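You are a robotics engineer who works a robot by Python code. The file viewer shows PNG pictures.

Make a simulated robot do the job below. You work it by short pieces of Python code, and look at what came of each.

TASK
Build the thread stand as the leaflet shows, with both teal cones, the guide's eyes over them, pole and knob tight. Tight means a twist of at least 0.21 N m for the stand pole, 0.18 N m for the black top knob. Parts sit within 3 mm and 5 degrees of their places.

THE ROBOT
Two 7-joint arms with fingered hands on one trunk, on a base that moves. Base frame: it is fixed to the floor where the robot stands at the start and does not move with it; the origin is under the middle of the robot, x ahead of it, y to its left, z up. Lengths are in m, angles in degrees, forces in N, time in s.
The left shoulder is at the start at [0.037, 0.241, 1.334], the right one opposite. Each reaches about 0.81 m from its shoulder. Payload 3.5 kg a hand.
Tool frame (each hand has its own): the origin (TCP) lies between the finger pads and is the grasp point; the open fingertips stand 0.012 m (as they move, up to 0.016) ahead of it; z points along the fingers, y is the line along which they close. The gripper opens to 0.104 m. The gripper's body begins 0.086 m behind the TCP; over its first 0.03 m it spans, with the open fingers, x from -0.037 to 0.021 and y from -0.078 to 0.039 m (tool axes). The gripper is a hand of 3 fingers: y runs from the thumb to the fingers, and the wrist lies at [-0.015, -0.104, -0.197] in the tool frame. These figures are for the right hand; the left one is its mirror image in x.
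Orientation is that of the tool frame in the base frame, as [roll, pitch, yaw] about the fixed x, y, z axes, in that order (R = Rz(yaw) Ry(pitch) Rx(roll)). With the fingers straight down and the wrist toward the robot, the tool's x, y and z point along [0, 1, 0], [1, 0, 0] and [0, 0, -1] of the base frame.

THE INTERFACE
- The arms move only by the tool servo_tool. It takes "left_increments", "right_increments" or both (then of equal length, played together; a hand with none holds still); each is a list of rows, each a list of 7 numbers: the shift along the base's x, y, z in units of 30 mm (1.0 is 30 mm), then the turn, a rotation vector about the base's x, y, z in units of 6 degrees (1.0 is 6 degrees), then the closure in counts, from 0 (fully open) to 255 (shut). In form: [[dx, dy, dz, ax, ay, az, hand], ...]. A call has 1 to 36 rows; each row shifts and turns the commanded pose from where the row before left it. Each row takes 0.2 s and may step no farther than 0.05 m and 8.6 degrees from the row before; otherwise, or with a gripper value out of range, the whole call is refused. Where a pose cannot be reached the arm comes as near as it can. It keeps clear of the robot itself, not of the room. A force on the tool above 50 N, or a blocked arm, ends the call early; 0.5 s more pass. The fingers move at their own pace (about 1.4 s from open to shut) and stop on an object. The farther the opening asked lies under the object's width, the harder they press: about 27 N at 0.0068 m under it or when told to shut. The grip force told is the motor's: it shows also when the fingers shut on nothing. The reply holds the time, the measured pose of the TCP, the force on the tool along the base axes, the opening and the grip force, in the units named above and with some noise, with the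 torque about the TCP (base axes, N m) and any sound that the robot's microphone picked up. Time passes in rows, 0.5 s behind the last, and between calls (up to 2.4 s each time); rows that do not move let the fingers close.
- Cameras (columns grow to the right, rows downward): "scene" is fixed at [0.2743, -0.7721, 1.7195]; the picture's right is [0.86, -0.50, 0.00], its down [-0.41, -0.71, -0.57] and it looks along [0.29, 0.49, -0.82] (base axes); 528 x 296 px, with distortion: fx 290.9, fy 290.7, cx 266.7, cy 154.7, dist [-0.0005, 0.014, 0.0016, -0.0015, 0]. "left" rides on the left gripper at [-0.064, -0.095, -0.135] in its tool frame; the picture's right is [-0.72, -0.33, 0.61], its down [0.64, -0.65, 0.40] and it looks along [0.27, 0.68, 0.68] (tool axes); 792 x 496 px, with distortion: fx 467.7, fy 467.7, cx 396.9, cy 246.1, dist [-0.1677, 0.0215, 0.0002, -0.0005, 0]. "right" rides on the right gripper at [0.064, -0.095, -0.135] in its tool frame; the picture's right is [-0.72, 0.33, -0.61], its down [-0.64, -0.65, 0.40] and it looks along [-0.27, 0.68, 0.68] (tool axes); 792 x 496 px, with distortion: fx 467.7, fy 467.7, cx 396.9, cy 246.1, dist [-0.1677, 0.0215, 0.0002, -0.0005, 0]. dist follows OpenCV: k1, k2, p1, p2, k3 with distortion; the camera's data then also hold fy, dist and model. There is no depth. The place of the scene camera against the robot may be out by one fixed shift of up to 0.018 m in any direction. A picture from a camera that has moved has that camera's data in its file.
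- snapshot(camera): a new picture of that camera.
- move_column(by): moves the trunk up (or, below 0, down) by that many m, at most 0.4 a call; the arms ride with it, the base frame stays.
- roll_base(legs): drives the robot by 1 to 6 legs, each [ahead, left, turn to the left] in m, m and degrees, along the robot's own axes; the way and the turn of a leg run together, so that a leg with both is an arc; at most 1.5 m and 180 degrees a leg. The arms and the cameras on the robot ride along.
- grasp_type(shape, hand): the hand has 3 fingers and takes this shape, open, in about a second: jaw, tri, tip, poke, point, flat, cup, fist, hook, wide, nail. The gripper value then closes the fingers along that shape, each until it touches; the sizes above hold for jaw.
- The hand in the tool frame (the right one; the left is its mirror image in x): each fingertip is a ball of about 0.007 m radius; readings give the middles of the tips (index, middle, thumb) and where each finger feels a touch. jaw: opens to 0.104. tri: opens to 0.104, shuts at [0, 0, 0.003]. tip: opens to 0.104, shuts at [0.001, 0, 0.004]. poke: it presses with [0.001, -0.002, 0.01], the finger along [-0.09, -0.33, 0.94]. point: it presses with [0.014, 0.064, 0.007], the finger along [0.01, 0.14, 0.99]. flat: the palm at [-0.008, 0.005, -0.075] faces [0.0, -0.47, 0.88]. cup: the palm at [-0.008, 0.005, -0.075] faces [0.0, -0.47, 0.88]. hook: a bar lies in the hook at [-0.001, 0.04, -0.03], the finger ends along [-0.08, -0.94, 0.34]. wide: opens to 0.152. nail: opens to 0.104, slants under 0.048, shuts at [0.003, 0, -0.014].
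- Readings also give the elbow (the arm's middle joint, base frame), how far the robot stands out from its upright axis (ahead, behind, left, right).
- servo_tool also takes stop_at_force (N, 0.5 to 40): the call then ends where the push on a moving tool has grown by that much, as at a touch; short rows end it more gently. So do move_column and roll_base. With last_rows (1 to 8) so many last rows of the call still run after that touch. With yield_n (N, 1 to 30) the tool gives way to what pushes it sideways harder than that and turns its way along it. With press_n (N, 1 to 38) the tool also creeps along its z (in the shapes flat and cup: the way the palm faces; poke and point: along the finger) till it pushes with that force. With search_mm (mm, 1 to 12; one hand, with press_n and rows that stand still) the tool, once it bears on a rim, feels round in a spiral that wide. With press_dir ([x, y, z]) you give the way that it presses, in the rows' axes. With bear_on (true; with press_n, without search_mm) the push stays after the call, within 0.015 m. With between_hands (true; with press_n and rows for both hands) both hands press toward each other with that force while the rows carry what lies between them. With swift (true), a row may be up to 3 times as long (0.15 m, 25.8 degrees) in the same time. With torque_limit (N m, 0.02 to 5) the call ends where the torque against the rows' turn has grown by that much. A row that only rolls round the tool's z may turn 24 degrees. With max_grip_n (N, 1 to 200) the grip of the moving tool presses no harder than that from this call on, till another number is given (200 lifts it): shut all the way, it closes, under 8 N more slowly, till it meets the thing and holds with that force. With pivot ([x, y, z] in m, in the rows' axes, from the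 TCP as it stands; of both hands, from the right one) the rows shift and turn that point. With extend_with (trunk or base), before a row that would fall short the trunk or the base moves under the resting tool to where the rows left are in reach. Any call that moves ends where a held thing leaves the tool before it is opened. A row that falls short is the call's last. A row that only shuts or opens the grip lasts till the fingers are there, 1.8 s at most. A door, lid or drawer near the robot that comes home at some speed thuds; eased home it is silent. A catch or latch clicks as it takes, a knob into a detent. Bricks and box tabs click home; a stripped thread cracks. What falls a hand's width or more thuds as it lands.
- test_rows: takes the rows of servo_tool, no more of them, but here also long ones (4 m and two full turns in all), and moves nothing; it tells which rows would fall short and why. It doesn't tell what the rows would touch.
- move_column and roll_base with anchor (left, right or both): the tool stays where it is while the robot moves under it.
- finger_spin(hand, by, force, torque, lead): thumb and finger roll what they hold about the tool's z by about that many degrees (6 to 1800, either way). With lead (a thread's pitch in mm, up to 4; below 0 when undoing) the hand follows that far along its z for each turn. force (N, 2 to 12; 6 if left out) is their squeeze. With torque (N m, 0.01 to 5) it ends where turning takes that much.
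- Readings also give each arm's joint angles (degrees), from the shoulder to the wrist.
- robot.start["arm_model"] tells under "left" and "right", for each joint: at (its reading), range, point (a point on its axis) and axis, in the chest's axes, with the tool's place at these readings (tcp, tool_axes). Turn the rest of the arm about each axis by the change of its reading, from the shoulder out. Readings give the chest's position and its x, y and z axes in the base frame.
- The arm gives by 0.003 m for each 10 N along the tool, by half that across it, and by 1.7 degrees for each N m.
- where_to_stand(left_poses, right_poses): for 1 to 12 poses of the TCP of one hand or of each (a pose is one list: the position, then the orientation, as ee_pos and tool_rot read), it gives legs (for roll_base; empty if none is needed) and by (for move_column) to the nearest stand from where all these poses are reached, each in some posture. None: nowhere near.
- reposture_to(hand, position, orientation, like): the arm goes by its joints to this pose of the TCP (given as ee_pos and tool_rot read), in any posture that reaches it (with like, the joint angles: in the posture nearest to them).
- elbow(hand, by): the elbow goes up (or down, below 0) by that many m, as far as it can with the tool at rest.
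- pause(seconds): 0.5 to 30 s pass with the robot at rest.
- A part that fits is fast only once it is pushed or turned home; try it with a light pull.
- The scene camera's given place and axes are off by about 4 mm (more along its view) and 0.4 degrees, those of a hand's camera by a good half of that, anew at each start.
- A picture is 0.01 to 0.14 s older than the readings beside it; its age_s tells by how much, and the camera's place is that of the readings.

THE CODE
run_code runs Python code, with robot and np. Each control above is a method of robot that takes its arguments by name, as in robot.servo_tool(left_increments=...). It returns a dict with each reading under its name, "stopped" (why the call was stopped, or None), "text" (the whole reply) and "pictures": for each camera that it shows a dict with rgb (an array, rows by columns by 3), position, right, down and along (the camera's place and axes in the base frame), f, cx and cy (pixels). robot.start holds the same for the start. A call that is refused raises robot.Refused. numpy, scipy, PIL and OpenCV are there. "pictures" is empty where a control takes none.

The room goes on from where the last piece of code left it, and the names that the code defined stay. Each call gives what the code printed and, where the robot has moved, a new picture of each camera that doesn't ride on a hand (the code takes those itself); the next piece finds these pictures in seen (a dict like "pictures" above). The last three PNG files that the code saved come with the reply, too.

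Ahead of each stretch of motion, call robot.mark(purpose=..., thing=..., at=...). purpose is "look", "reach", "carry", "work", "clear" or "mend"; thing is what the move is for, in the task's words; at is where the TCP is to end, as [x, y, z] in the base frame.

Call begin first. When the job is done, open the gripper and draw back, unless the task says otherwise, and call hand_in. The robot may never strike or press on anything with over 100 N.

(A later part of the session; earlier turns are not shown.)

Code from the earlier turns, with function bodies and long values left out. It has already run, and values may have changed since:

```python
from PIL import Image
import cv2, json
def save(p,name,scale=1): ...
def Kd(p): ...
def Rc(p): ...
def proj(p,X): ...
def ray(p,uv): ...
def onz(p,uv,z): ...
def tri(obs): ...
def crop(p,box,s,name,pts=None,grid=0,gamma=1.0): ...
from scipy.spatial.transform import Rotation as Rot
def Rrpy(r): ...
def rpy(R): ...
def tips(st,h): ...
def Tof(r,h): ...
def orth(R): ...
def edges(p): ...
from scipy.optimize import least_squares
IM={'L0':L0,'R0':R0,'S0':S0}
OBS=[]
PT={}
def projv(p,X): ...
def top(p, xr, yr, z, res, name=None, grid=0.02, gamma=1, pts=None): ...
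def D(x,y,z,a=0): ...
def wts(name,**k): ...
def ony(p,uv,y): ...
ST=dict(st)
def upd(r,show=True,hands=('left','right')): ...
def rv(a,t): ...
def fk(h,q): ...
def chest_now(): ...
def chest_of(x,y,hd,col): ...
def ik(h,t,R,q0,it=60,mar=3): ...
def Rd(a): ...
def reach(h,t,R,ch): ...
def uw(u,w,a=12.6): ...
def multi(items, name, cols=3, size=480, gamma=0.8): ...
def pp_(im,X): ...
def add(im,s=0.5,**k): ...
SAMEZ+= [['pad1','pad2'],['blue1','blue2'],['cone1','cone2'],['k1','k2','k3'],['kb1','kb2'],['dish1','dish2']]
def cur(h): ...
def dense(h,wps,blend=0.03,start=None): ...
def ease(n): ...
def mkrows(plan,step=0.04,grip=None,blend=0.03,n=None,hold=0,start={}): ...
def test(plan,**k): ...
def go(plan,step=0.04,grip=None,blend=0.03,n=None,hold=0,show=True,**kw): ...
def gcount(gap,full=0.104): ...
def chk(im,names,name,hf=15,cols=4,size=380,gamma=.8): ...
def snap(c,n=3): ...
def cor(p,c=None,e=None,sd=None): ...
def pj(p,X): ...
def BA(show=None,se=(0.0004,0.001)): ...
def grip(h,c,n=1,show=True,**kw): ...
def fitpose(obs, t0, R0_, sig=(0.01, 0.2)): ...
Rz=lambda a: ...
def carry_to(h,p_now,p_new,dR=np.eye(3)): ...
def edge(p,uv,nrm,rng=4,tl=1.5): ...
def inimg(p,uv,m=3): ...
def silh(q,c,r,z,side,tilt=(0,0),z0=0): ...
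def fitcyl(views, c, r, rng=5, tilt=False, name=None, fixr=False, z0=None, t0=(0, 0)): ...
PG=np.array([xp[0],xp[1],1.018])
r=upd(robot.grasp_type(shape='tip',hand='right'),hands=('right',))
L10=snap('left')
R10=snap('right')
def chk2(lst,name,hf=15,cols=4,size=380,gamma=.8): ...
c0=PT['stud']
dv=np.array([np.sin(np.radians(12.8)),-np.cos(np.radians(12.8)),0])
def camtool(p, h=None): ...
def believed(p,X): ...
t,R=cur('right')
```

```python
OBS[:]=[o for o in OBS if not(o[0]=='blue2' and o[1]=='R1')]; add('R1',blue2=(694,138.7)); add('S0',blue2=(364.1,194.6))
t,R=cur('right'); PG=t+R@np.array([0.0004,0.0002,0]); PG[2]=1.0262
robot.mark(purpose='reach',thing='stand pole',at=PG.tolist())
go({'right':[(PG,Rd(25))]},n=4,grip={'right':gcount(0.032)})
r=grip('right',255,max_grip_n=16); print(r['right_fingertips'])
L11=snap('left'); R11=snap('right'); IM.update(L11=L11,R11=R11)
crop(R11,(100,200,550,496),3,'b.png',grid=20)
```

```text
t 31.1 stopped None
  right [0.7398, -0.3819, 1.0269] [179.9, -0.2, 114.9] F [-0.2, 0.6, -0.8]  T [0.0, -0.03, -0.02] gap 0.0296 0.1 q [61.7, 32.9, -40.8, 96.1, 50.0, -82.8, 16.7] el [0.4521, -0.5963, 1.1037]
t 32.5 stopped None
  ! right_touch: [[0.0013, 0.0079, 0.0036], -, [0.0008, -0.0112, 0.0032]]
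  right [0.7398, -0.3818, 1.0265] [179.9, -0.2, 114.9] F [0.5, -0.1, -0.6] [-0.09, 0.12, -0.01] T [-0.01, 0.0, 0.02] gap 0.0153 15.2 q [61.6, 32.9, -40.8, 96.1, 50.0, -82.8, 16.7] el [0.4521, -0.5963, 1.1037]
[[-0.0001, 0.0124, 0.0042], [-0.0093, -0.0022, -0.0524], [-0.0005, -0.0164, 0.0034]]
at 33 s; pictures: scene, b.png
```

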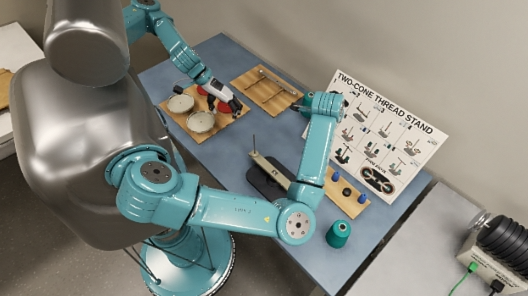

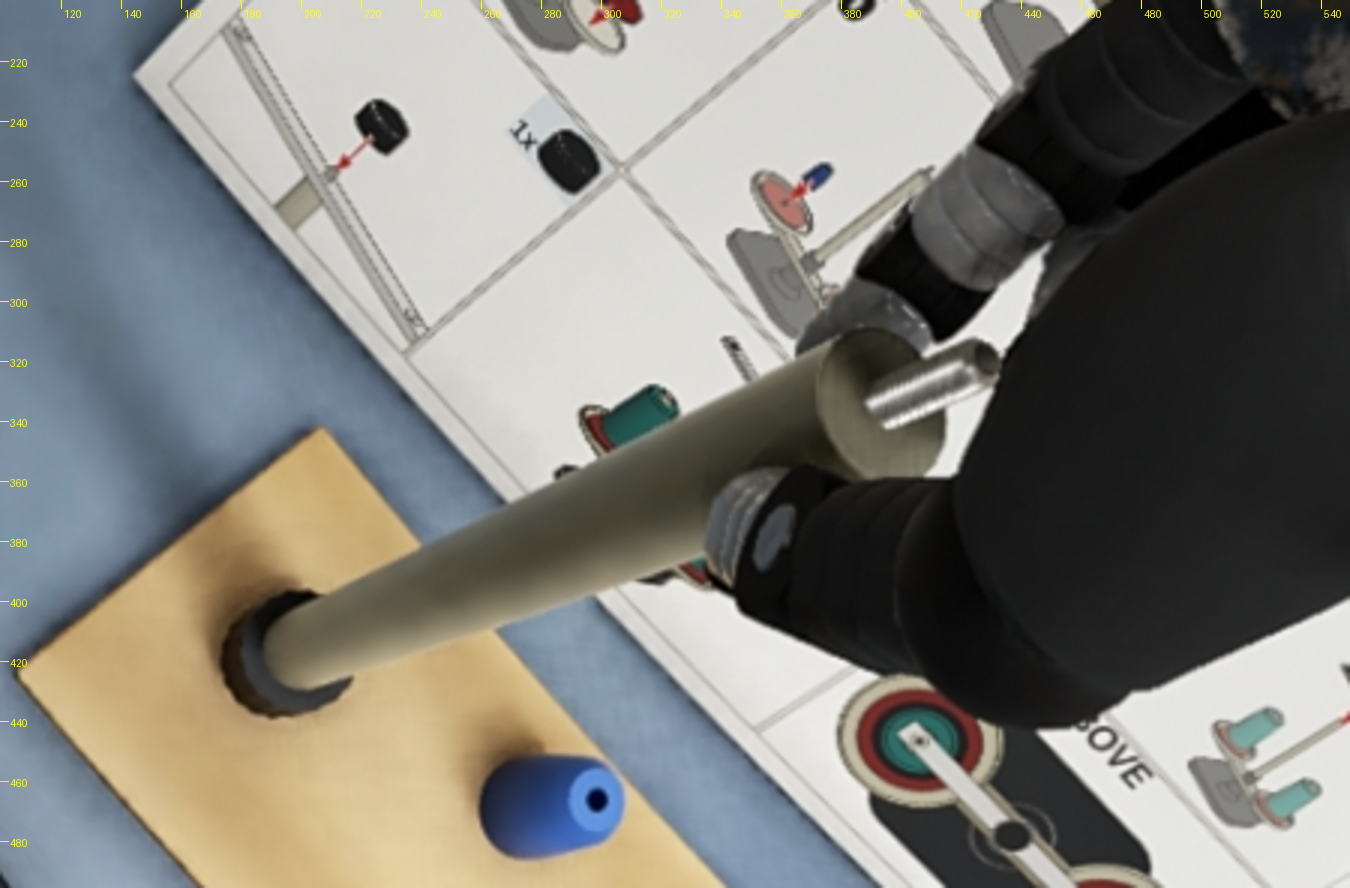

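```python
t,R=cur('right'); PLEN=t[2]-0.7862
off=R@np.array([0.0008,-0.0016,0])
tgt=np.array([0.577-off[0],-0.3438-off[1],0.8587+0.008+PLEN])
robot.mark(purpose='carry',thing='stand pole',at=[float(tgt[0]),float(tgt[1]),1.095])
go({'right':[(t+[0,0,0.05],),(t+[-0.02,0.004,0.098],),(tgt+[0.02,-0.004,0.018],),(tgt,Rd(25))]},step=0.022,blend=0.03,hold=3)
L12=snap('left'); R12=snap('right'); IM.update(L12=L12,R12=R12)
crop(R12,(100,250,500,496),3.4,'a.png',grid=20,pts=pp_('R12',[PT['stud'],PT['spR'],PT['spL']]))
crop(L12,(350,0,650,230),4,'b.png',grid=20,pts=pp_('L12',[PT['stud'],PT['spR'],PT['spL']]))
```

```text
t 36.1 stopped None
  ! right_touch: [[0.0006, 0.0086, 0.0029], -, [-0.0003, -0.0118, 0.0033]]
  right [0.5782, -0.3426, 1.1068] [-180.0, 0.2, 115.2] F [-0.1, 0.0, -1.2] [-0.07, 0.1, -1.55] T [0.04, -0.01, -0.02] gap 0.0151 16.6 q [71.9, 42.2, -46.2, 133.7, 62.9, -100.1, 49.2] el [0.4467, -0.6342, 1.1554]
at 36 s; pictures: scene, a.png, b.png
```

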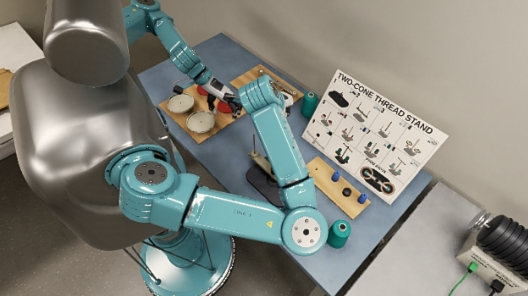

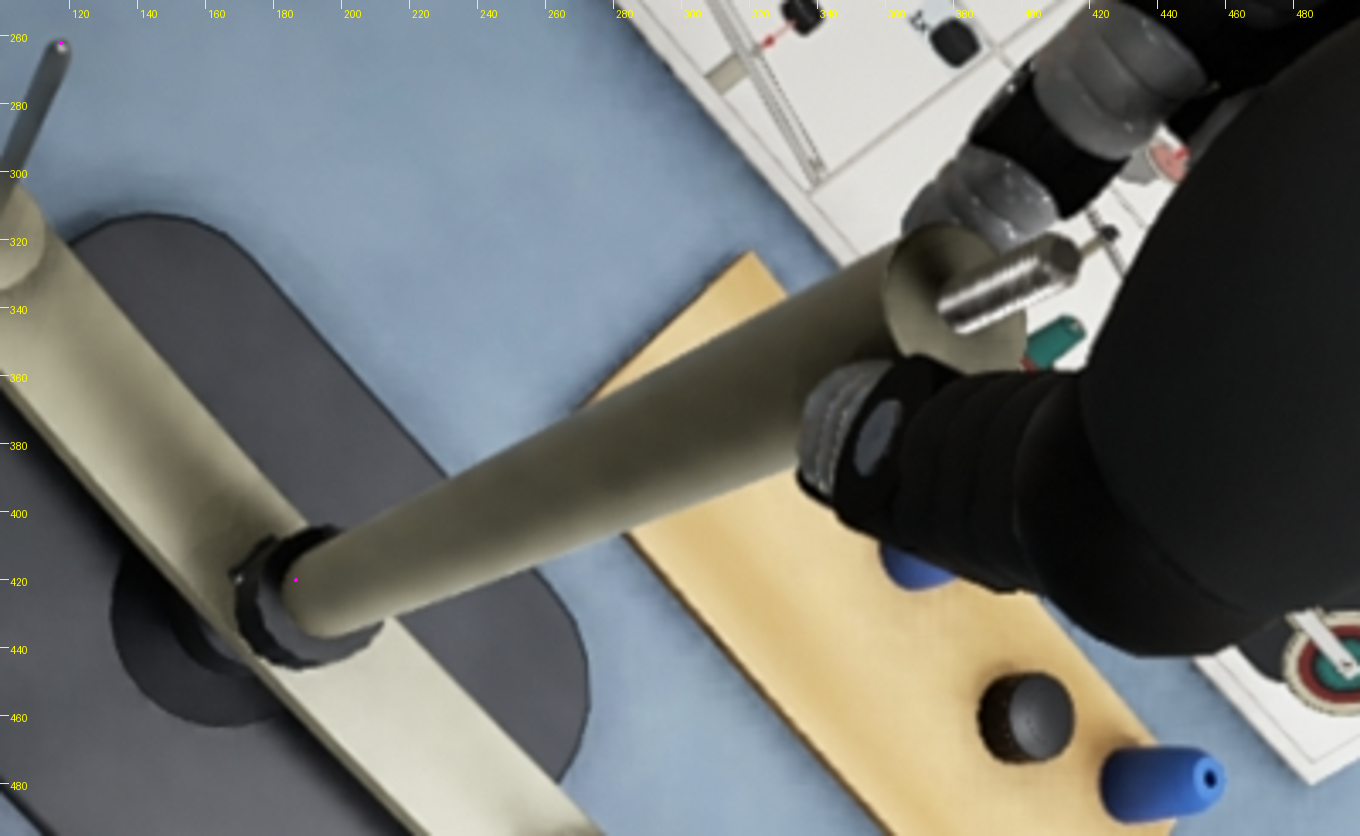

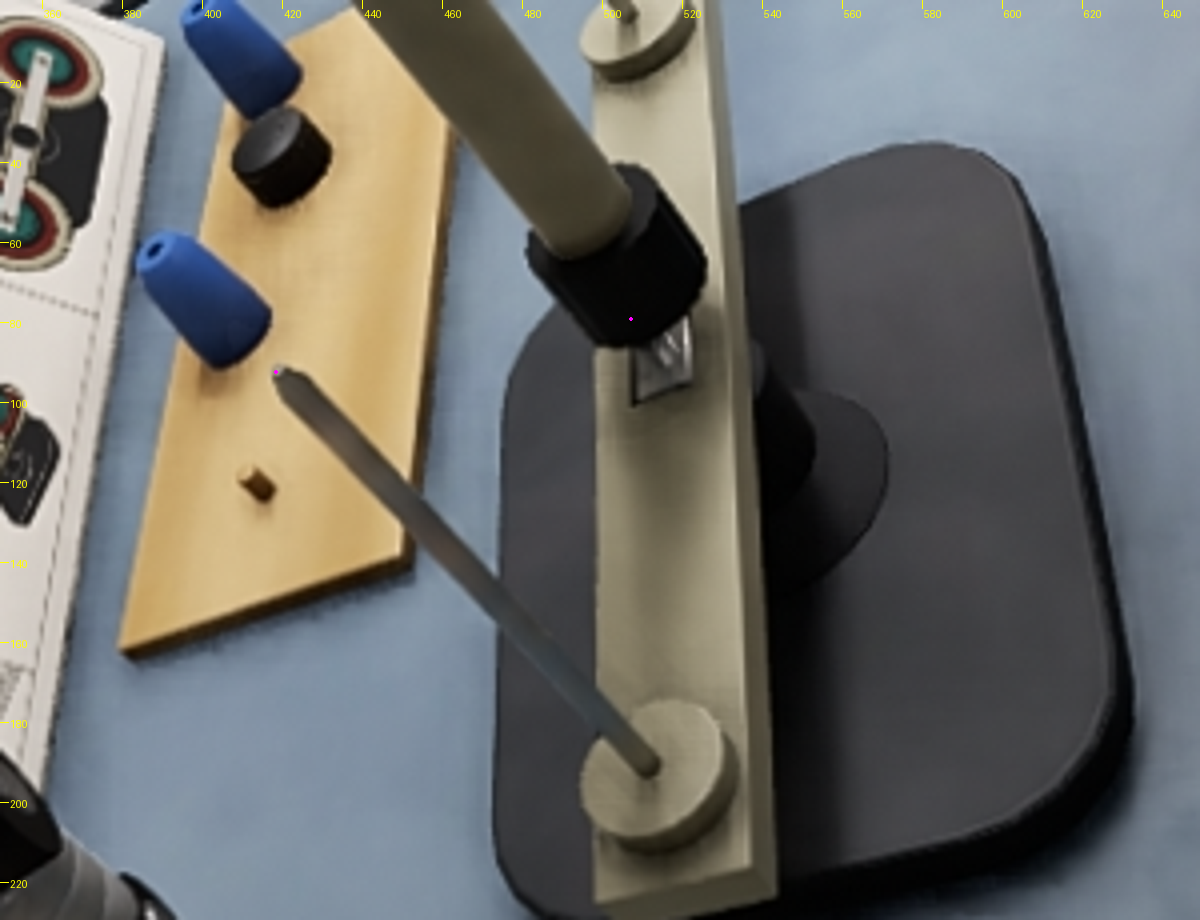

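```python
def resect(p,obs,se=(0.0008,0.002)):
    def res(e):
        q=cor(p,e=e); return np.concatenate([(pj(q,np.array(PT[n] if isinstance(n,str) else n))-uv)/0.5 for n,uv in obs]+[e[:3]/se[0],e[3:]/se[1]])
    s=least_squares(res,np.zeros(6),x_scale=.001); p['e']=s.x
    print('resect',np.round(s.x[:3]*1000,1),np.round(np.degrees(s.x[3:]),2),np.round(s.fun[:-6]*.5,1))
add('R12',spL=(117.4,262.8),C1=(320.1,323.4),blue2=(455.3,478.3),knob=(404.9,460.3))
add('L12',spL=(419,91.6),C1=(378.5,162),C2=(449.7,138.5),blue1=(387.9,61.7),knob=(416,34.3))
BA(show=['stud','spL','spR','blue1','blue2','knob'],se=(0.0008,0.002))
x=fitcyl([(R12,np.arange(.905,1.06,.008)),(L12,np.arange(.90,.97,.005))],[.575,-.347],.0091,rng=8,tilt=True,fixr=True,z0=0.8665,name='a.png')
x=fitcyl([(R12,np.arange(.905,1.06,.008)),(L12,np.arange(.90,.97,.005))],x,.0091,rng=3,tilt=True,fixr=True,z0=0.8665,name='a.png',t0=x[3:])
print('top',x[:2]+x[3:]*(1.1035-.8665),'TCP',cur('right')[0])
```

```text
left [-2.1823 -2.1294 -3.4989] [ 0.1831 -0.1863 -0.049 ]
right [0.154  0.3368 1.8212] [-0.0585 -0.3401  0.081 ]
scene [11.1428  2.0665 -5.4269] [ 0.1813 -0.4064 -0.1371]
stands {0: (array([0.4, 0.2]), np.float64(-0.08))}
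{'L2': ([-0.1, -0.0, -0.1], [0.01, 0.02, -0.03]), 'L3': ([-1.0, 0.1, 0.0], [-0.01, 0.08, 0.01]), 'L4': ([-0.1, -0.5, -0.1], [-0.04, 0.0, 0.02]), 'L6': ([0.4, -0.9, 0.0], [-0.06, -0.03, -0.06]), 'L9': ([-0.0, 0.4, -2.0], [0.05, 0.12, 0.02]), 'R0': ([0.1, -0.6, -0.3], [-0.03, 0.01, -0.13]), 'R1': ([-0.1, 0.2, -0.3], [0.01, -0.06, 0.03]), 'R10': ([0.6, -0.3, 0.0], [-0.05, -0.04, -0.02]), 'R12': ([-0.2, 0.1, 0.3], [0.0, -0.08, 0.05]), 'R3': ([-0.1, 0.4, -0.1], [0.01, 0.02, 0.04]), 'R6': ([-0.1, 0.3, 0.0], [0.01, 0.05, -0.01]), 'R9': ([-0.4, 0.1, -0.0], [-0.01, 0.04, 0.04])}
blue1 [ 0.7753 -0.4492  0.8302] sd [1.1 0.8 1.3] [('L0', [0.1, 0.0]), ('S0', [0.1, 0.3]), ('R1', [-0.0, 0.0]), ('R3', [-0.2, -0.3]), ('R10', [0.2, -0.1]), ('L9', [0.2, -0.0]), ('L12', [-0.0, 0.1])]
blue2 [ 0.8007 -0.5668  0.83  ] sd [1.4 1.  1.4] [('R9', [0.0, 0.2]), ('R1', [0.2, -0.5]), ('S0', [0.2, 0.2]), ('R12', [-0.2, 0.2])]
knob [ 0.7728 -0.517   0.8055] sd [1.3 0.9 1.4] [('R1', [-0.2, 0.5]), ('S0', [-0.0, -0.6]), ('L0', [0.5, -0.7]), ('R3', [0.1, -0.2]), ('L9', [-0.2, 0.3]), ('L10', [0.1, 0.1]), ('R12', [0.6, -0.0]), ('L12', [0.1, -0.2])]
spL [ 0.5537 -0.2409  0.9663] sd [0.8 0.7 1. ] [('L9', [0.0, 0.0]), ('L10', [-0.2, 0.0]), ('R12', [-0.1, 0.1]), ('L12', [-0.1, -0.0])]
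spR [ 0.5993 -0.4462  0.9666] sd [1.  0.7 1.2] [('R9', [0.1, 0.1]), ('L9', [-0.0, 0.1])]
stud [ 0.5764 -0.3441  0.8593] sd [0.8 0.7 1.1] [('R0', [-0.0, 0.8]), ('S0', [-0.1, -0.3]), ('R1', [-0.4, 0.3]), ('R3', [0.1, -0.5]), ('R9', [-0.1, -0.1]), ('L9', [-0.1, -0.3]), ('L10', [-0.1, -0.3])]
cost 44.67370540085636 220
cyl at z=0.867 [ 0.5755 -0.3497] r 0.0091 tilt [-0.443   1.5018] n 57 med res 0.32
cyl at z=0.867 [ 0.5756 -0.3497] r 0.0091 tilt [-0.488   1.5123] n 57 med res 0.31
top [ 0.5736 -0.3435] TCP [ 0.5782 -0.3426  1.1068]
at 36 s; pictures: a.png
```

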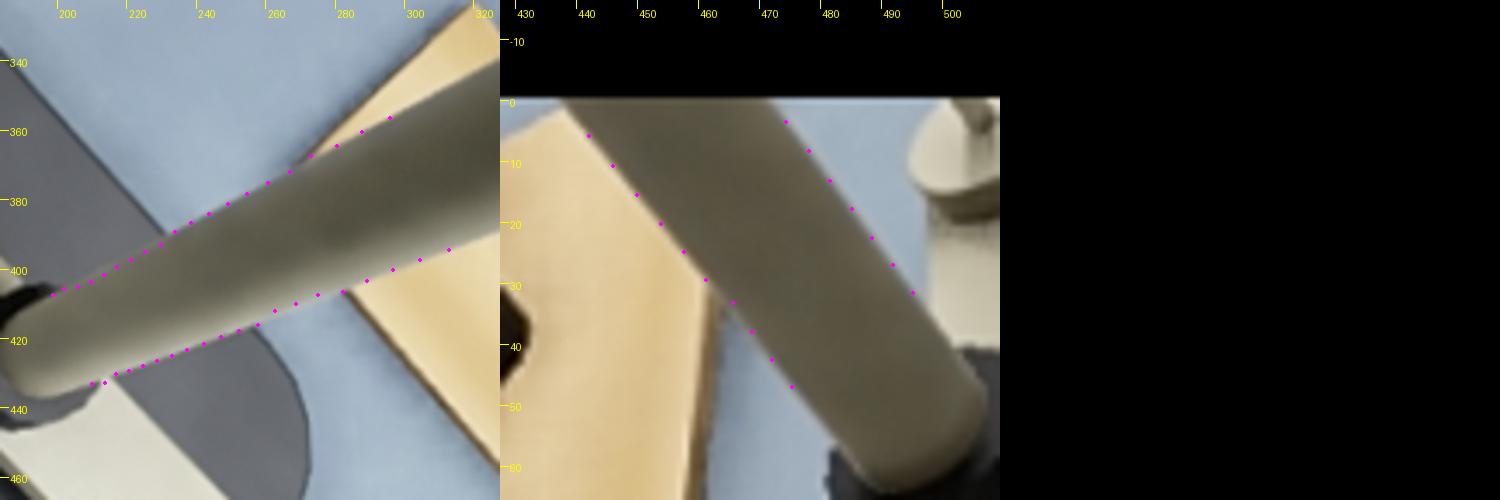

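```python
resect(R11,[('C2',(105.2,424.5)),('blue1',(298.5,466)),('C1',(206.8,341.8)),('LL',(143.5,224.3))])
Xj=np.r_[PT['polesh'][:2],0.7868+0.02]; uv=pp_('R11',Xj)
print(onz(cor(R12),uv+[-4.5,7.3],0.8668+0.02))
a=top(R11,(0.715,0.765),(-0.405,-0.355),0.8068,0.0001,None,pts=[Xj],gamma=.6,grid=.01)
b=top(R12,(0.552,0.602),(-0.372,-0.322),0.8868,0.0001,None,pts=[PT['stud'],x],gamma=.6,grid=.01) if False else top(R12,(0.552,0.602),(-0.372,-0.322),0.8868,0.0001,None,pts=[PT['stud'][:2],x[:2]],gamma=.6,grid=.01)
c=top(L12,(0.552,0.602),(-0.372,-0.322),0.8868,0.0001,None,pts=[PT['stud'][:2],x[:2]],gamma=.5,grid=.01)
im=Image.new('RGB',(1500,500)); im.paste(a,(0,0)); im.paste(b,(500,0)); im.paste(c,(1000,0)); im.save('b.png')
```

```text
resect [ 0.   0.6 -0.3] [ 0.05  0.02 -0.07] [-0.5 -0.8  0.2  0.1  0.1  0.1  0.1  0.6]
[ 0.5727 -0.3486  0.8868]
at 36 s; pictures: b.png
```

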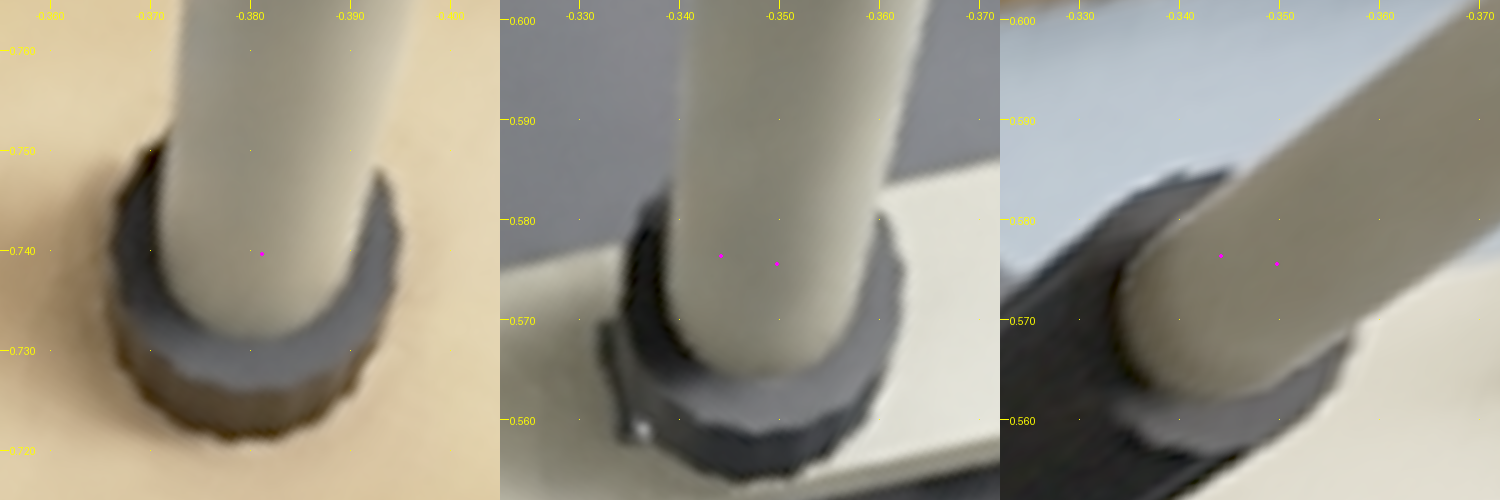

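```python
R13=snap('right'); L13=snap('left'); R13['e']=R12['e']; L13['e']=L12['e']
multi([(R11,(390,340),50),(R12,(390,340),50),(R13,(390,340),50),(R11,(195,420),30),(R12,(195,420),30),(R13,(195,420),30)],'a.png',3,500,gamma=.6)
print(R13['position'],R12['position'])
for p,uv in ((R11,(393.5,334.5)),(R12,(380.4,339.2))):
    t,R=p['tcp']['right']; q=camtool(p); v=R.T@ray(q,uv)[0]; o=R.T@(q['position']-t)
    s=np.linalg.lstsq(v[:2,None],np.array([0.0003,-0.0016])-o[:2],rcond=None)[0]; print(o+v*s)
```

```text
[ 0.4659 -0.325   1.2414] [ 0.4659 -0.325   1.2414]
[ 0.0003 -0.0016 -0.0113]
[-0.0006 -0.0022 -0.0031]
at 36 s; pictures: a.png
```

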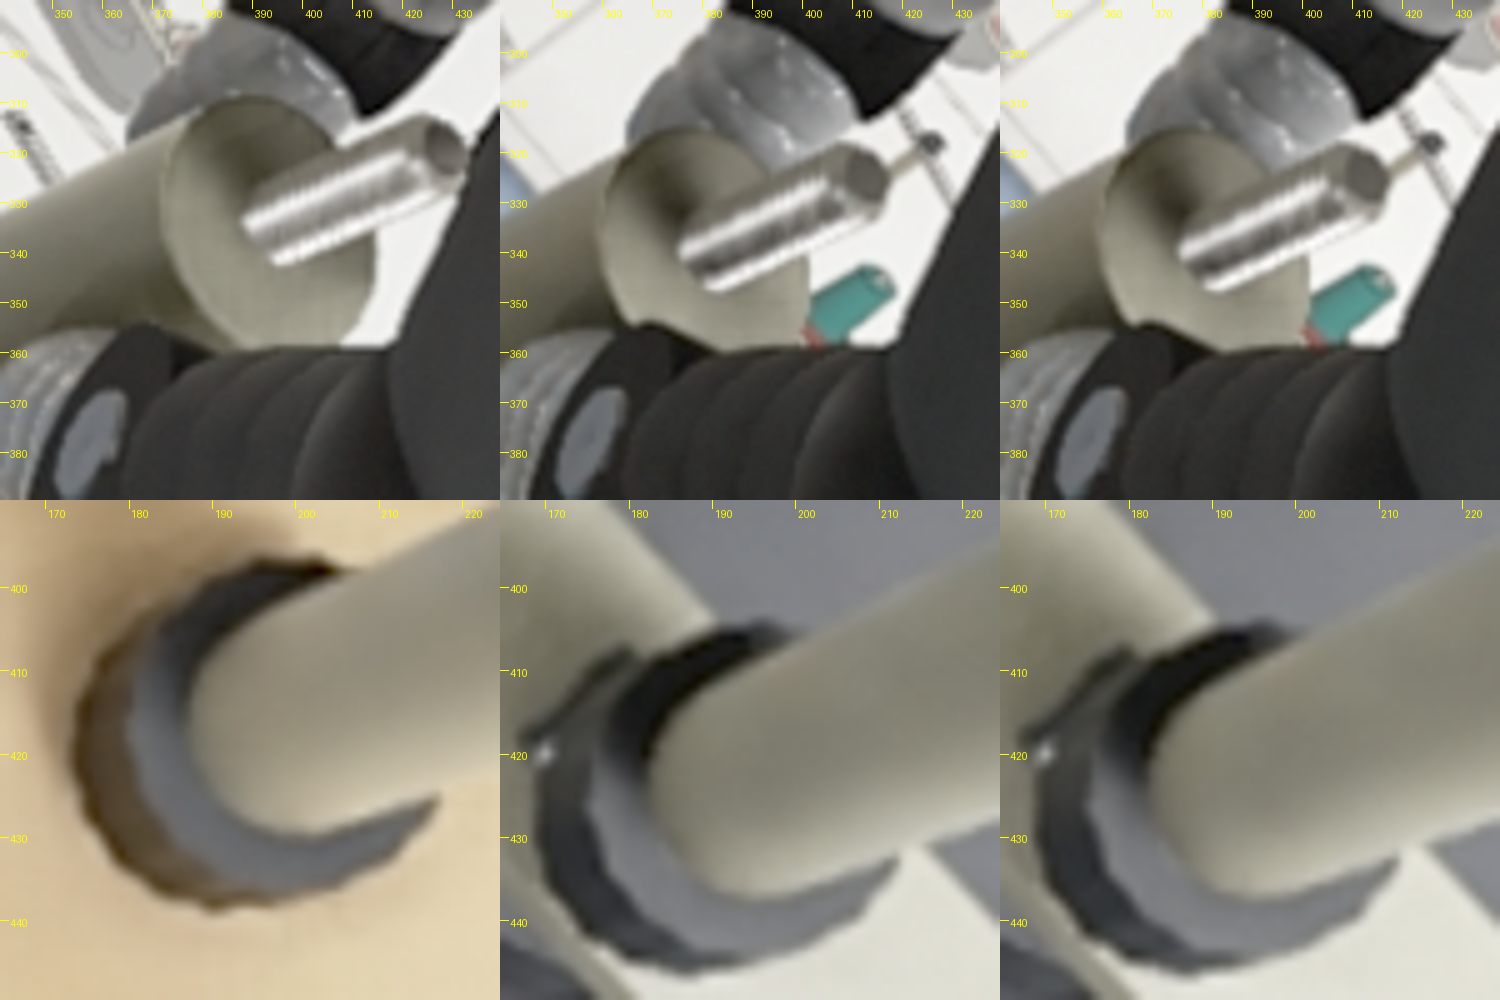

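```python
t,R=cur('right')
robot.mark(purpose='carry',thing='stand pole',at=[0.578,-0.3426,1.10])
dR=Rot.from_rotvec([0.0180,-0.0065,0]).as_matrix()
go({'right':[(t+[0,0,0.003],),(t+[0,0,0.0035],dR@R)]},n=4,blend=0,hold=3,max_grip_n=26)
def polecheck(tag):
    global Rn,Ln
    Ln=snap('left'); Rn=snap('right'); Ln['e']=L12['e']; Rn['e']=R12['e']
    x_=fitcyl([(Rn,np.arange(.905,1.06,.008)),(Ln,np.arange(.89,.97,.005))],[.576,-.345],.0091,rng=6,tilt=True,fixr=True,z0=0.86)
    a=crop(Rn,(340,290,440,390),5,None,grid=10,gamma=.6)
    b=top(Rn,(0.552,0.602),(-0.372,-0.322),tag,0.0001,None,pts=[PT['stud'][:2],x_[:2]],gamma=.6,grid=.01)
    c=top(Ln,(0.552,0.602),(-0.372,-0.322),tag,0.0001,None,pts=[PT['stud'][:2],x_[:2]],gamma=.5,grid=.01)
    d=crop(Ln,(460,20,560,120),5,None,grid=10,gamma=.6,pts=pp_(Ln,PT['stud']))
    e=crop(Rn,(60,230,260,480),2,None,grid=20,gamma=.8,pts=pp_(Rn,[PT['stud'],PT['spL']]))
    im=Image.new('RGB',(1500,1000)); im.paste(a,(0,0)); im.paste(b,(500,0)); im.paste(c,(1000,0)); im.paste(d,(0,500)); im.paste(e,(500,500)); im.save('b.png')
    return x_
x=polecheck(0.8855)
```

```text
t 37.6 stopped None
  ! right_touch: [[0.0014, 0.0098, 0.0035], -, [0.0003, -0.0103, 0.0034]]
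  right [0.579, -0.3427, 1.1095] [179.4, -0.2, 115.4] F [-0.3, -0.9, -1.2] [0.16, 0.26, -1.5] T [0.02, 0.04, -0.01] gap 0.0123 26.2 q [71.8, 42.4, -45.5, 133.9, 63.1, -99.7, 49.3] el [0.4467, -0.6376, 1.158]
cyl at z=0.860 [ 0.5738 -0.3457] r 0.0091 tilt [0.3197 0.7691] n 62 med res 0.36
at 38 s; pictures: scene, b.png
```

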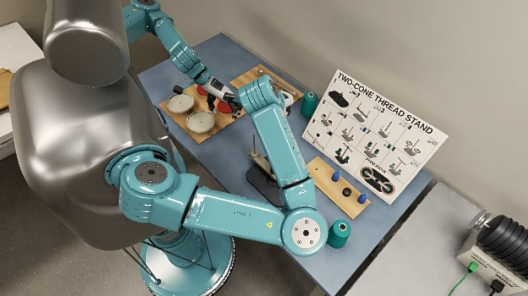

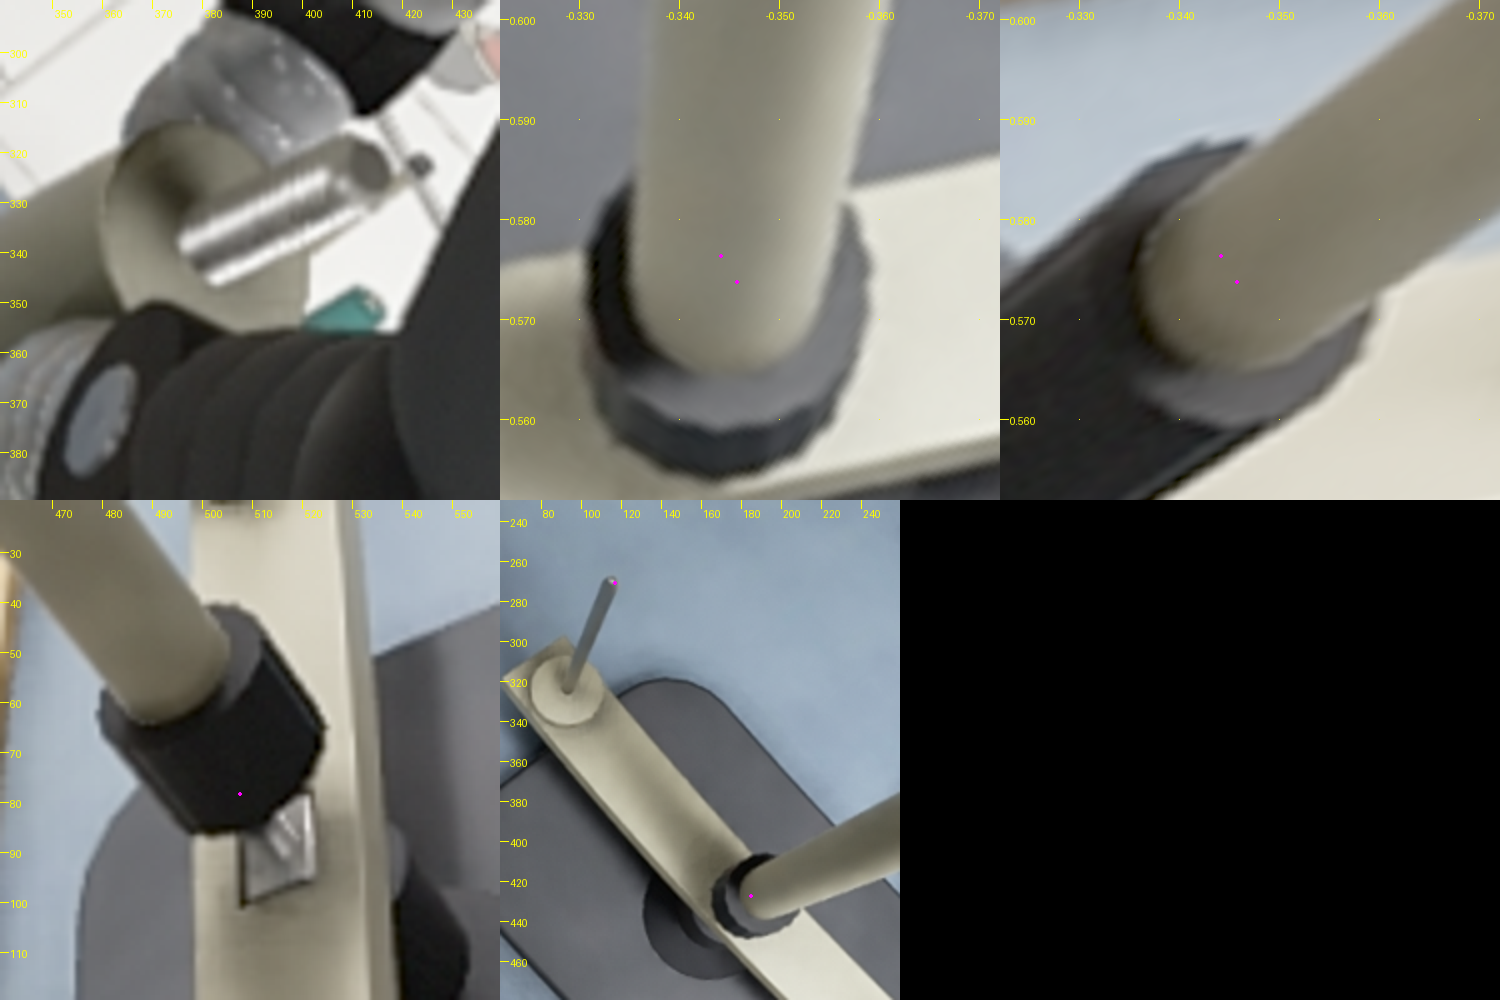

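```python
def gray(p): return cv2.cvtColor(np.clip(p['rgb'],0,255).astype(np.uint8),cv2.COLOR_RGB2GRAY)
def track(pr,pn,Xs,win=17):
    Xs=np.array([PT[n] if isinstance(n,str) else n for n in Xs])
    a=pp_(pr,Xs).astype(np.float32); pn.pop('e',None); b=pp_(dict(pn,e=pr.get('e')),Xs).astype(np.float32)
    b2,s_,er=cv2.calcOpticalFlowPyrLK(gray(pr),gray(pn),a.reshape(-1,1,2),b.reshape(-1,1,2).copy(),winSize=(win,win),maxLevel=1,flags=cv2.OPTFLOW_USE_INITIAL_FLOW)
    b2=b2.reshape(-1,2); print('track',np.round(b2-b,1).tolist(),er.ravel().round(1))
    resect(pn,[(X,uv) for X,uv,ok in zip(Xs,b2,s_.ravel()) if ok])
track(R12,Rn,['spL','C1','blue2','knob'])
track(L12,Ln,['spL','C1','C2','blue1'])
x=fitcyl([(Rn,np.arange(.905,1.06,.008)),(Ln,np.arange(.89,.97,.005))],[.576,-.345],.0091,rng=6,tilt=True,fixr=True,z0=0.86)
def fitcirc(views,c,r,angs=None,rng=4,fixz=False,fixr=False,name=None,nrm=(0,0,1),gmin=3,verbose=True):
    x=np.r_[c,r]; nrm=np.array(nrm,float); nrm/=np.linalg.norm(nrm); e1=np.cross([0,1,0],nrm); e1/=np.linalg.norm(e1); e2=np.cross(nrm,e1)
    for it in range(3):
        E=[]
        for vi,(p,an) in enumerate(views):
            q=cor(p)
            for a in np.radians(an):
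                d=np.cos(a)*e1+np.sin(a)*e2; X=x[:3]+x[3]*d; uv=pj(q,X); tn=pj(q,X+1e-4*np.cross(nrm,d))-uv; tn/=np.linalg.norm(tn)
                if not inimg(p,uv): continue
                n_=np.array([-tn[1],tn[0]]); e,g=edge(p,uv,n_,rng if it==0 else min(rng,2),tl=1)
                if g>gmin: E.append((vi,q,d,n_,e))
        def res(y): return np.r_[[(pj(q,y[:3]+y[3]*d)-e)@n_ for vi,q,d,n_,e in E],(y[2]-c[2])/(1e-5 if fixz else .01),(y[3]-r)/(1e-5 if fixr else .005)]
        s=least_squares(res,x,x_scale=.001,loss='soft_l1',f_scale=.4); x=s.x
    if verbose: print('circle',x[:3],'r %.4f'%x[3],'n',len(E),'med %.2f'%np.median(np.abs(s.fun[:-2])))
    if name:
        it=[]
        for vi,(p,zs) in enumerate(views):
            e=np.array([k[4] for k in E if k[0]==vi])
            if len(e): it.append((p,(e.min(0)+e.max(0))/2,int(np.ptp(e,axis=0).max()/2+15),e))
        multi(it,name,3,500)
    return x
c=fitcirc([(Rn,np.arange(100,260,8)),(Ln,np.arange(45,200,8))],[.574,-.3453,.8855],.0091,fixr=True,name='a.png',rng=3)
print(PT['stud'])
```

```text
track [[-1.7000000476837158, -1.600000023841858], [0.30000001192092896, -1.2999999523162842], [0.5, -0.6000000238418579], [0.30000001192092896, -0.800000011920929]] [1.8 3.8 3.1 1. ]
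resect [ 0.8 -0.6 -0.6] [-0.01  0.03 -0.01] [ 0.4  0.1 -0.3  0.2 -0.1 -0.2 -0.1 -0.1]
track [[0.0, 0.10000000149011612], [0.10000000149011612, 0.10000000149011612], [-0.10000000149011612, 0.10000000149011612], [-0.10000000149011612, -0.0]] [3.5 3.2 4.2 3.2]
resect [0.1 0.1 0. ] [0.01 0.01 0.  ] [-0.1  0.  -0.1 -0.   0.1 -0.   0.1  0.1]
cyl at z=0.860 [ 0.5744 -0.3465] r 0.0091 tilt [0.2046 0.7989] n 61 med res 0.36
circle [ 0.574  -0.3452  0.8859] r 0.0091 n 40 med 0.30
[ 0.5764 -0.3441  0.8593]
at 38 s; pictures: a.png
```

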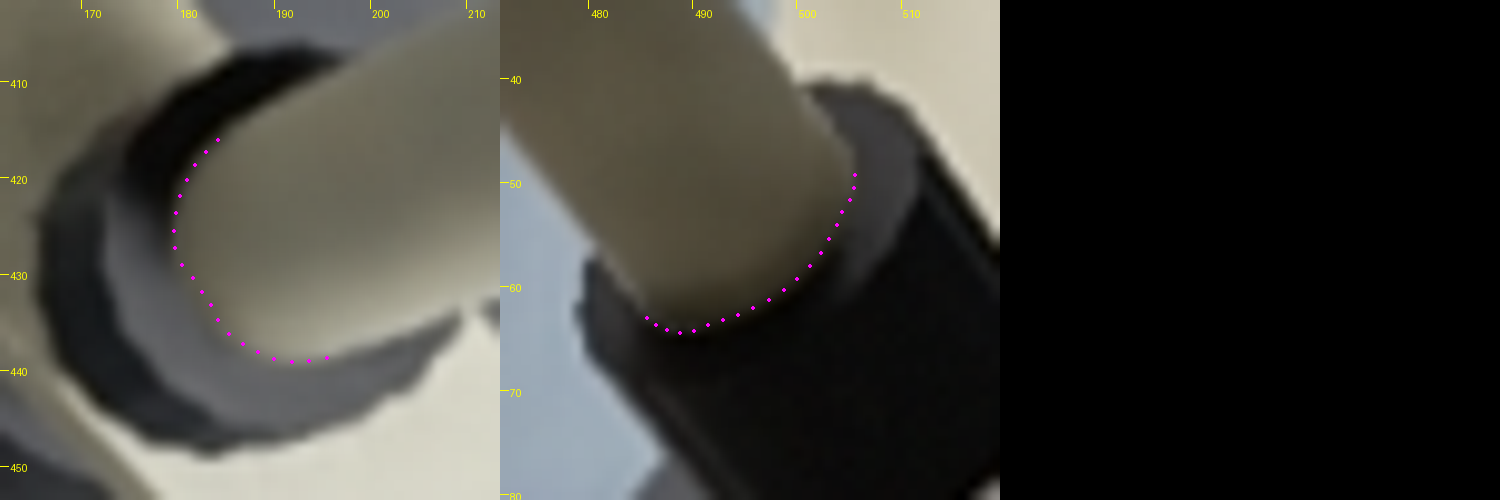

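```python
t,R=cur('right')
go({'right':[(t+[0.0022,0.0017,-0.002],)]},n=2,hold=3)
def polefoot(z):
    global Rn,Ln
    Ln=snap('left'); Rn=snap('right')
    track(R12,Rn,['spL','C1','blue2','knob']); track(L12,Ln,['spL','C1','C2','blue1'])
    x=fitcyl([(Rn,np.arange(z+.02,1.05,.008)),(Ln,np.arange(z+.006,.97,.005))],[.576,-.345],.0091,rng=6,tilt=True,fixr=True,z0=z-.0215)
    c=fitcirc([(Rn,np.arange(100,260,8)),(Ln,np.arange(45,200,8))],[*x[:2],z],.0091,fixr=True,name='a.png',rng=4)
    return x,c
x,c=polefoot(0.884)
```

```text
t 38.7 stopped None
  ! right_touch: [[0.0009, 0.0084, 0.0035], -, [0.0001, -0.0106, 0.0031]]
  right [0.5813, -0.341, 1.1086] [179.4, -0.2, 115.4] F [-0.1, -0.3, -1.4] [0.09, 0.29, -1.76] T [0.02, -0.02, -0.05] gap 0.0124 25.7 q [71.7, 41.9, -46.1, 133.5, 62.4, -99.5, 49.3] el [0.4507, -0.6332, 1.1525]
track [[-1.2000000476837158, -2.5999999046325684], [0.10000000149011612, -2.4000000953674316], [0.0, -1.899999976158142], [-0.0, -2.0999999046325684]] [2.7 3.3 2.8 1.6]
resect [ 0.3 -0.7 -0.3] [-0.09  0.05 -0.07] [ 0.2  0.  -0.2  0.3  0.  -0.1 -0.   0. ]
track [[-0.0, 0.20000000298023224], [0.10000000149011612, 0.10000000149011612], [-0.10000000149011612, 0.10000000149011612], [-0.10000000149011612, -0.0]] [8.1 6.8 6.8 5.4]
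resect [0.1 0.  0.1] [0.02 0.02 0.01] [-0.1 -0.  -0.1 -0.   0.1  0.   0.1  0.1]
cyl at z=0.863 [ 0.5754 -0.3437] r 0.0091 tilt [0.5705 0.7457] n 61 med res 0.37
circle [ 0.5755 -0.3428  0.8834] r 0.0091 n 40 med 0.26
at 39 s; pictures: scene, a.png
```

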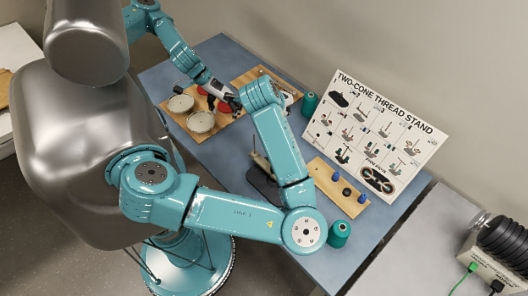

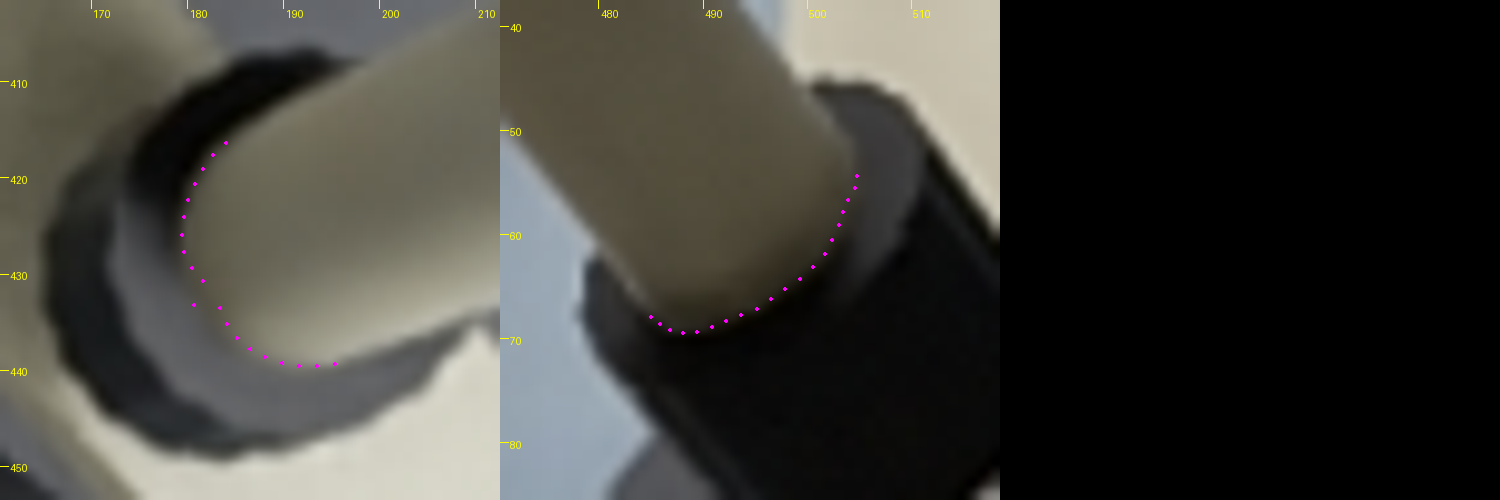

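```python
t,R=cur('right')
go({'right':[(t+[0.0008,-0.0005,-0.001],),(t+[0.0008,-0.0005,-0.016],)]},n=10,blend=0,hold=2,stop_at_force=3.5)
x,c=polefoot(0.8834-(t[2]-cur('right')[0][2]))
a=crop(Ln,(460,30,560,130),6,None,grid=10,gamma=.6,pts=pp_(Ln,PT['stud']));b=crop(Rn,(340,290,440,390),6,None,grid=10,gamma=.6)
im=Image.new('RGB',(1200,600)); im.paste(a,(0,0)); im.paste(b,(600,0)); im.save('b.png')
```

```text
t 40.8 stopped stopped in row 8 (right hand): the force on the tool changed by as much as was asked; the commanded pose now lies on the row's line, as far along as the tool got
  ! right_touch: [[0.0018, 0.0077, 0.0024], -, [0.0016, -0.0113, 0.0036]]
  right [0.5799, -0.3424, 1.0981] [179.5, -0.1, 115.5] F [-5.8, -4.3, -0.9]  T [0.02, 0.01, 0.0] gap 0.0116 25.8 q [70.0, 42.8, -46.5, 133.9, 61.2, -98.3, 48.7] el [0.4414, -0.6373, 1.1493]
track [[-1.600000023841858, -1.5], [0.10000000149011612, -1.7999999523162842], [-0.30000001192092896, -1.600000023841858], [-0.30000001192092896, -1.600000023841858]] [4.3 6.1 2.9 2.6]
resect [ 0.5 -0.4  0.1] [-0.07  0.03 -0.07] [ 0.3 -0.1 -0.5  0.3  0.1  0.   0.1  0.1]
track [[-1.2999999523162842, -0.4000000059604645], [-0.8999999761581421, -0.20000000298023224], [-0.8999999761581421, -0.0], [-0.5, -0.4000000059604645]] [2.5 2.3 5.1 3.5]
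resect [-0.2  0.1 -0.4] [0.02 0.06 0.  ] [ 0.   0.1  0.2 -0.   0.1 -0.2 -0.1  0.2]
cyl at z=0.851 [ 0.577  -0.3446] r 0.0091 tilt [-0.3976  0.3929] n 67 med res 0.34
circle [ 0.5767 -0.3438  0.8735] r 0.0091 n 40 med 0.23
at 41 s; pictures: scene, a.png, b.png
```

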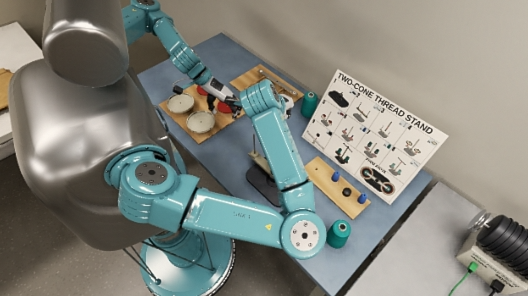

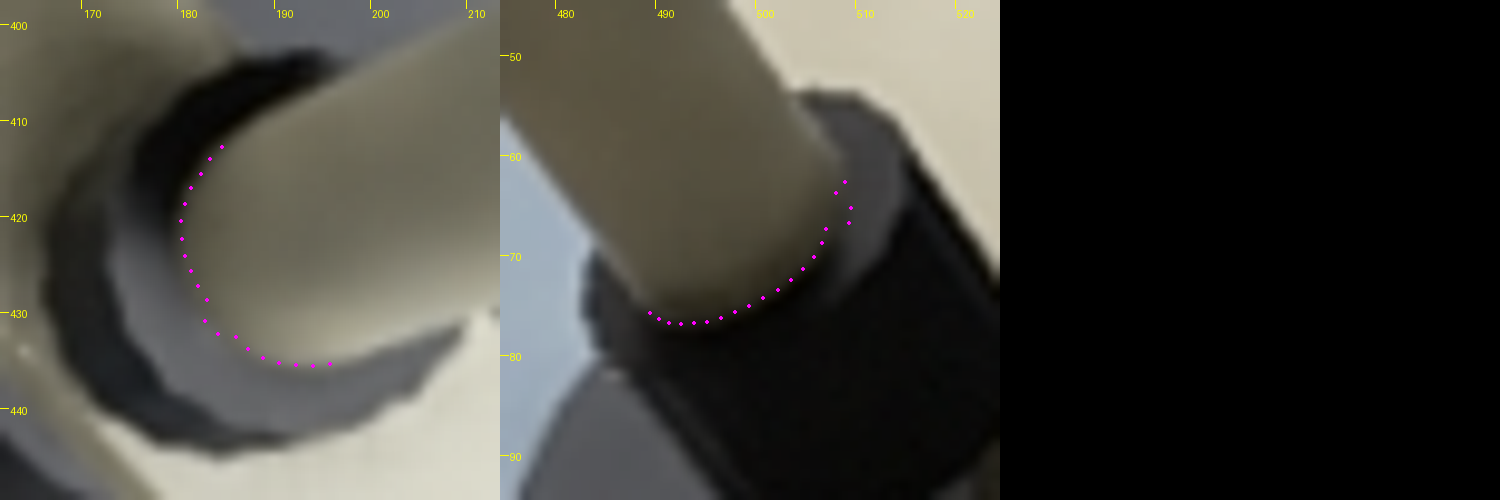

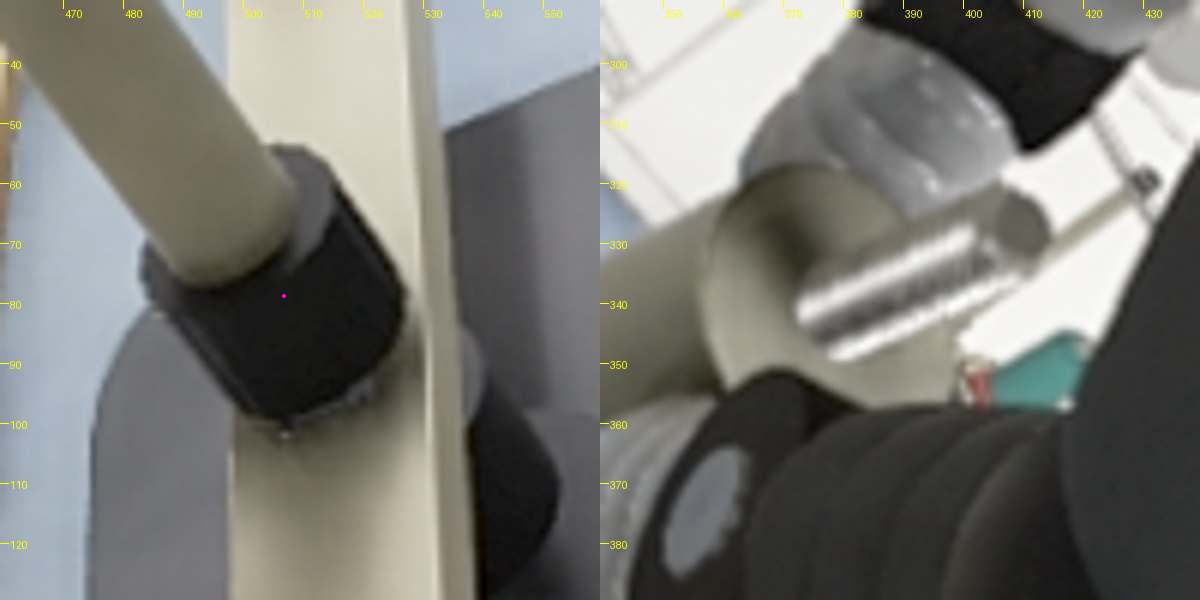

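```python
t,R=cur('right')
robot.mark(purpose='work',thing='stand pole',at=[0.578,-0.3425,1.092])
dR=Rd(25.5)@R.T
go({'right':[(t+[-0.0026,-0.0012,-0.0005],Rd(25.5))]},n=2,hold=3)
```

```text
t 41.8 stopped None
  ! right_touch: [[0.0007, 0.0071, 0.0039], -, [0.0006, -0.011, 0.0035]]
  right [0.5789, -0.3423, 1.0984] [179.7, -0.3, 115.2] F [-0.4, -2.3, -1.4] [-0.97, -2.93, -1.3] T [0.0, -0.05, -0.02] gap 0.0115 25.9 q [70.0, 42.8, -46.4, 134.0, 61.6, -98.5, 49.1] el [0.4414, -0.6373, 1.1493]
at 42 s; pictures: scene
```

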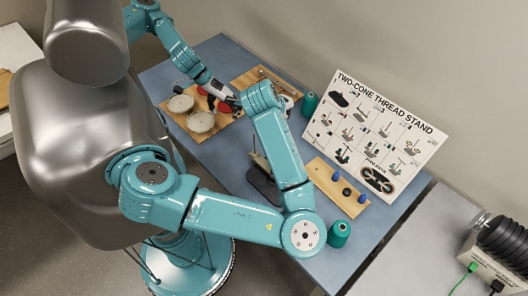

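```python
t,R=cur('right')
go({'right':[(t+[-0.0003,-0.0011,-0.0018],)]},n=2,hold=2,stop_at_force=6)
La=snap('left'); Ra=snap('right')
r=upd(robot.finger_spin(hand='right',by=360,force=8,torque=0.1,lead=1.25),hands=('right',)); print(r['text'][-600:])
Lb=snap('left'); Rb=snap('right')
multi([(La,(505,80),35),(Lb,(505,80),35),(Ra,(385,335),50),(Rb,(385,335),50),(Ra,(190,425),30),(Rb,(190,425),30)],'a.png',2,450,gamma=.6)
```

```text
t 42.8 stopped None
  ! right_touch: [[0.0006, 0.0077, 0.004], -, [0.0007, -0.0104, 0.0035]]
  right [0.5788, -0.3427, 1.0981] [179.8, -0.4, 115.2] F [-0.1, -0.6, 2.8] [-0.51, -0.77, 2.07] T [-0.02, -0.03, -0.04] gap 0.0115 26.2 q [69.8, 43.1, -46.2, 134.1, 61.6, -98.2, 48.9] el [0.4411, -0.6363, 1.1513]
t 61.4 stopped None
  right [0.5803, -0.3446, 1.0939] [179.8, -0.4, 115.3] F [0.1, -0.2, 0.0]  T [0.01, -0.01, -0.04] gap 0.0237 0.0 q [69.3, 43.3, -46.4, 134.2, 61.2, -97.8, 48.7] el [0.4423, -0.6382, 1.1465]

right_ft_torque: [0.01, -0.01, -0.04]
right_finger_gap: 0.0237
right_grasp_force: 0.0
right_shape: tip
right_fingertips: [[0.0054, 0.0161, 0.0048], [-0.0091, -0.0026, -0.0509], [-0.0026, -0.0194, 0.0029]]
right_joint angles: [69.3, 43.3, -46.4, 134.2, 61.2, -97.8, 48.7]
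right_elbow: [0.4423, -0.6382, 1.1465]
trunk travel left (down, up): [-0.331, 0.423]
robot x, y, heading: [0.1615, -0.2111, 0.6]
stands out: [0.463, 0.24, 0.519, 0.506]
chest position: [0.199, -0.2088, 1.2377]
chest axes: [[0.9946, 0.0079, -0.1037], [-0.008, 1.0, 0.0], [0.1037, 0.0008, 0.9946]]
fingers rolled: 361.0
strokes: 9
at 61 s; pictures: scene, a.png
```

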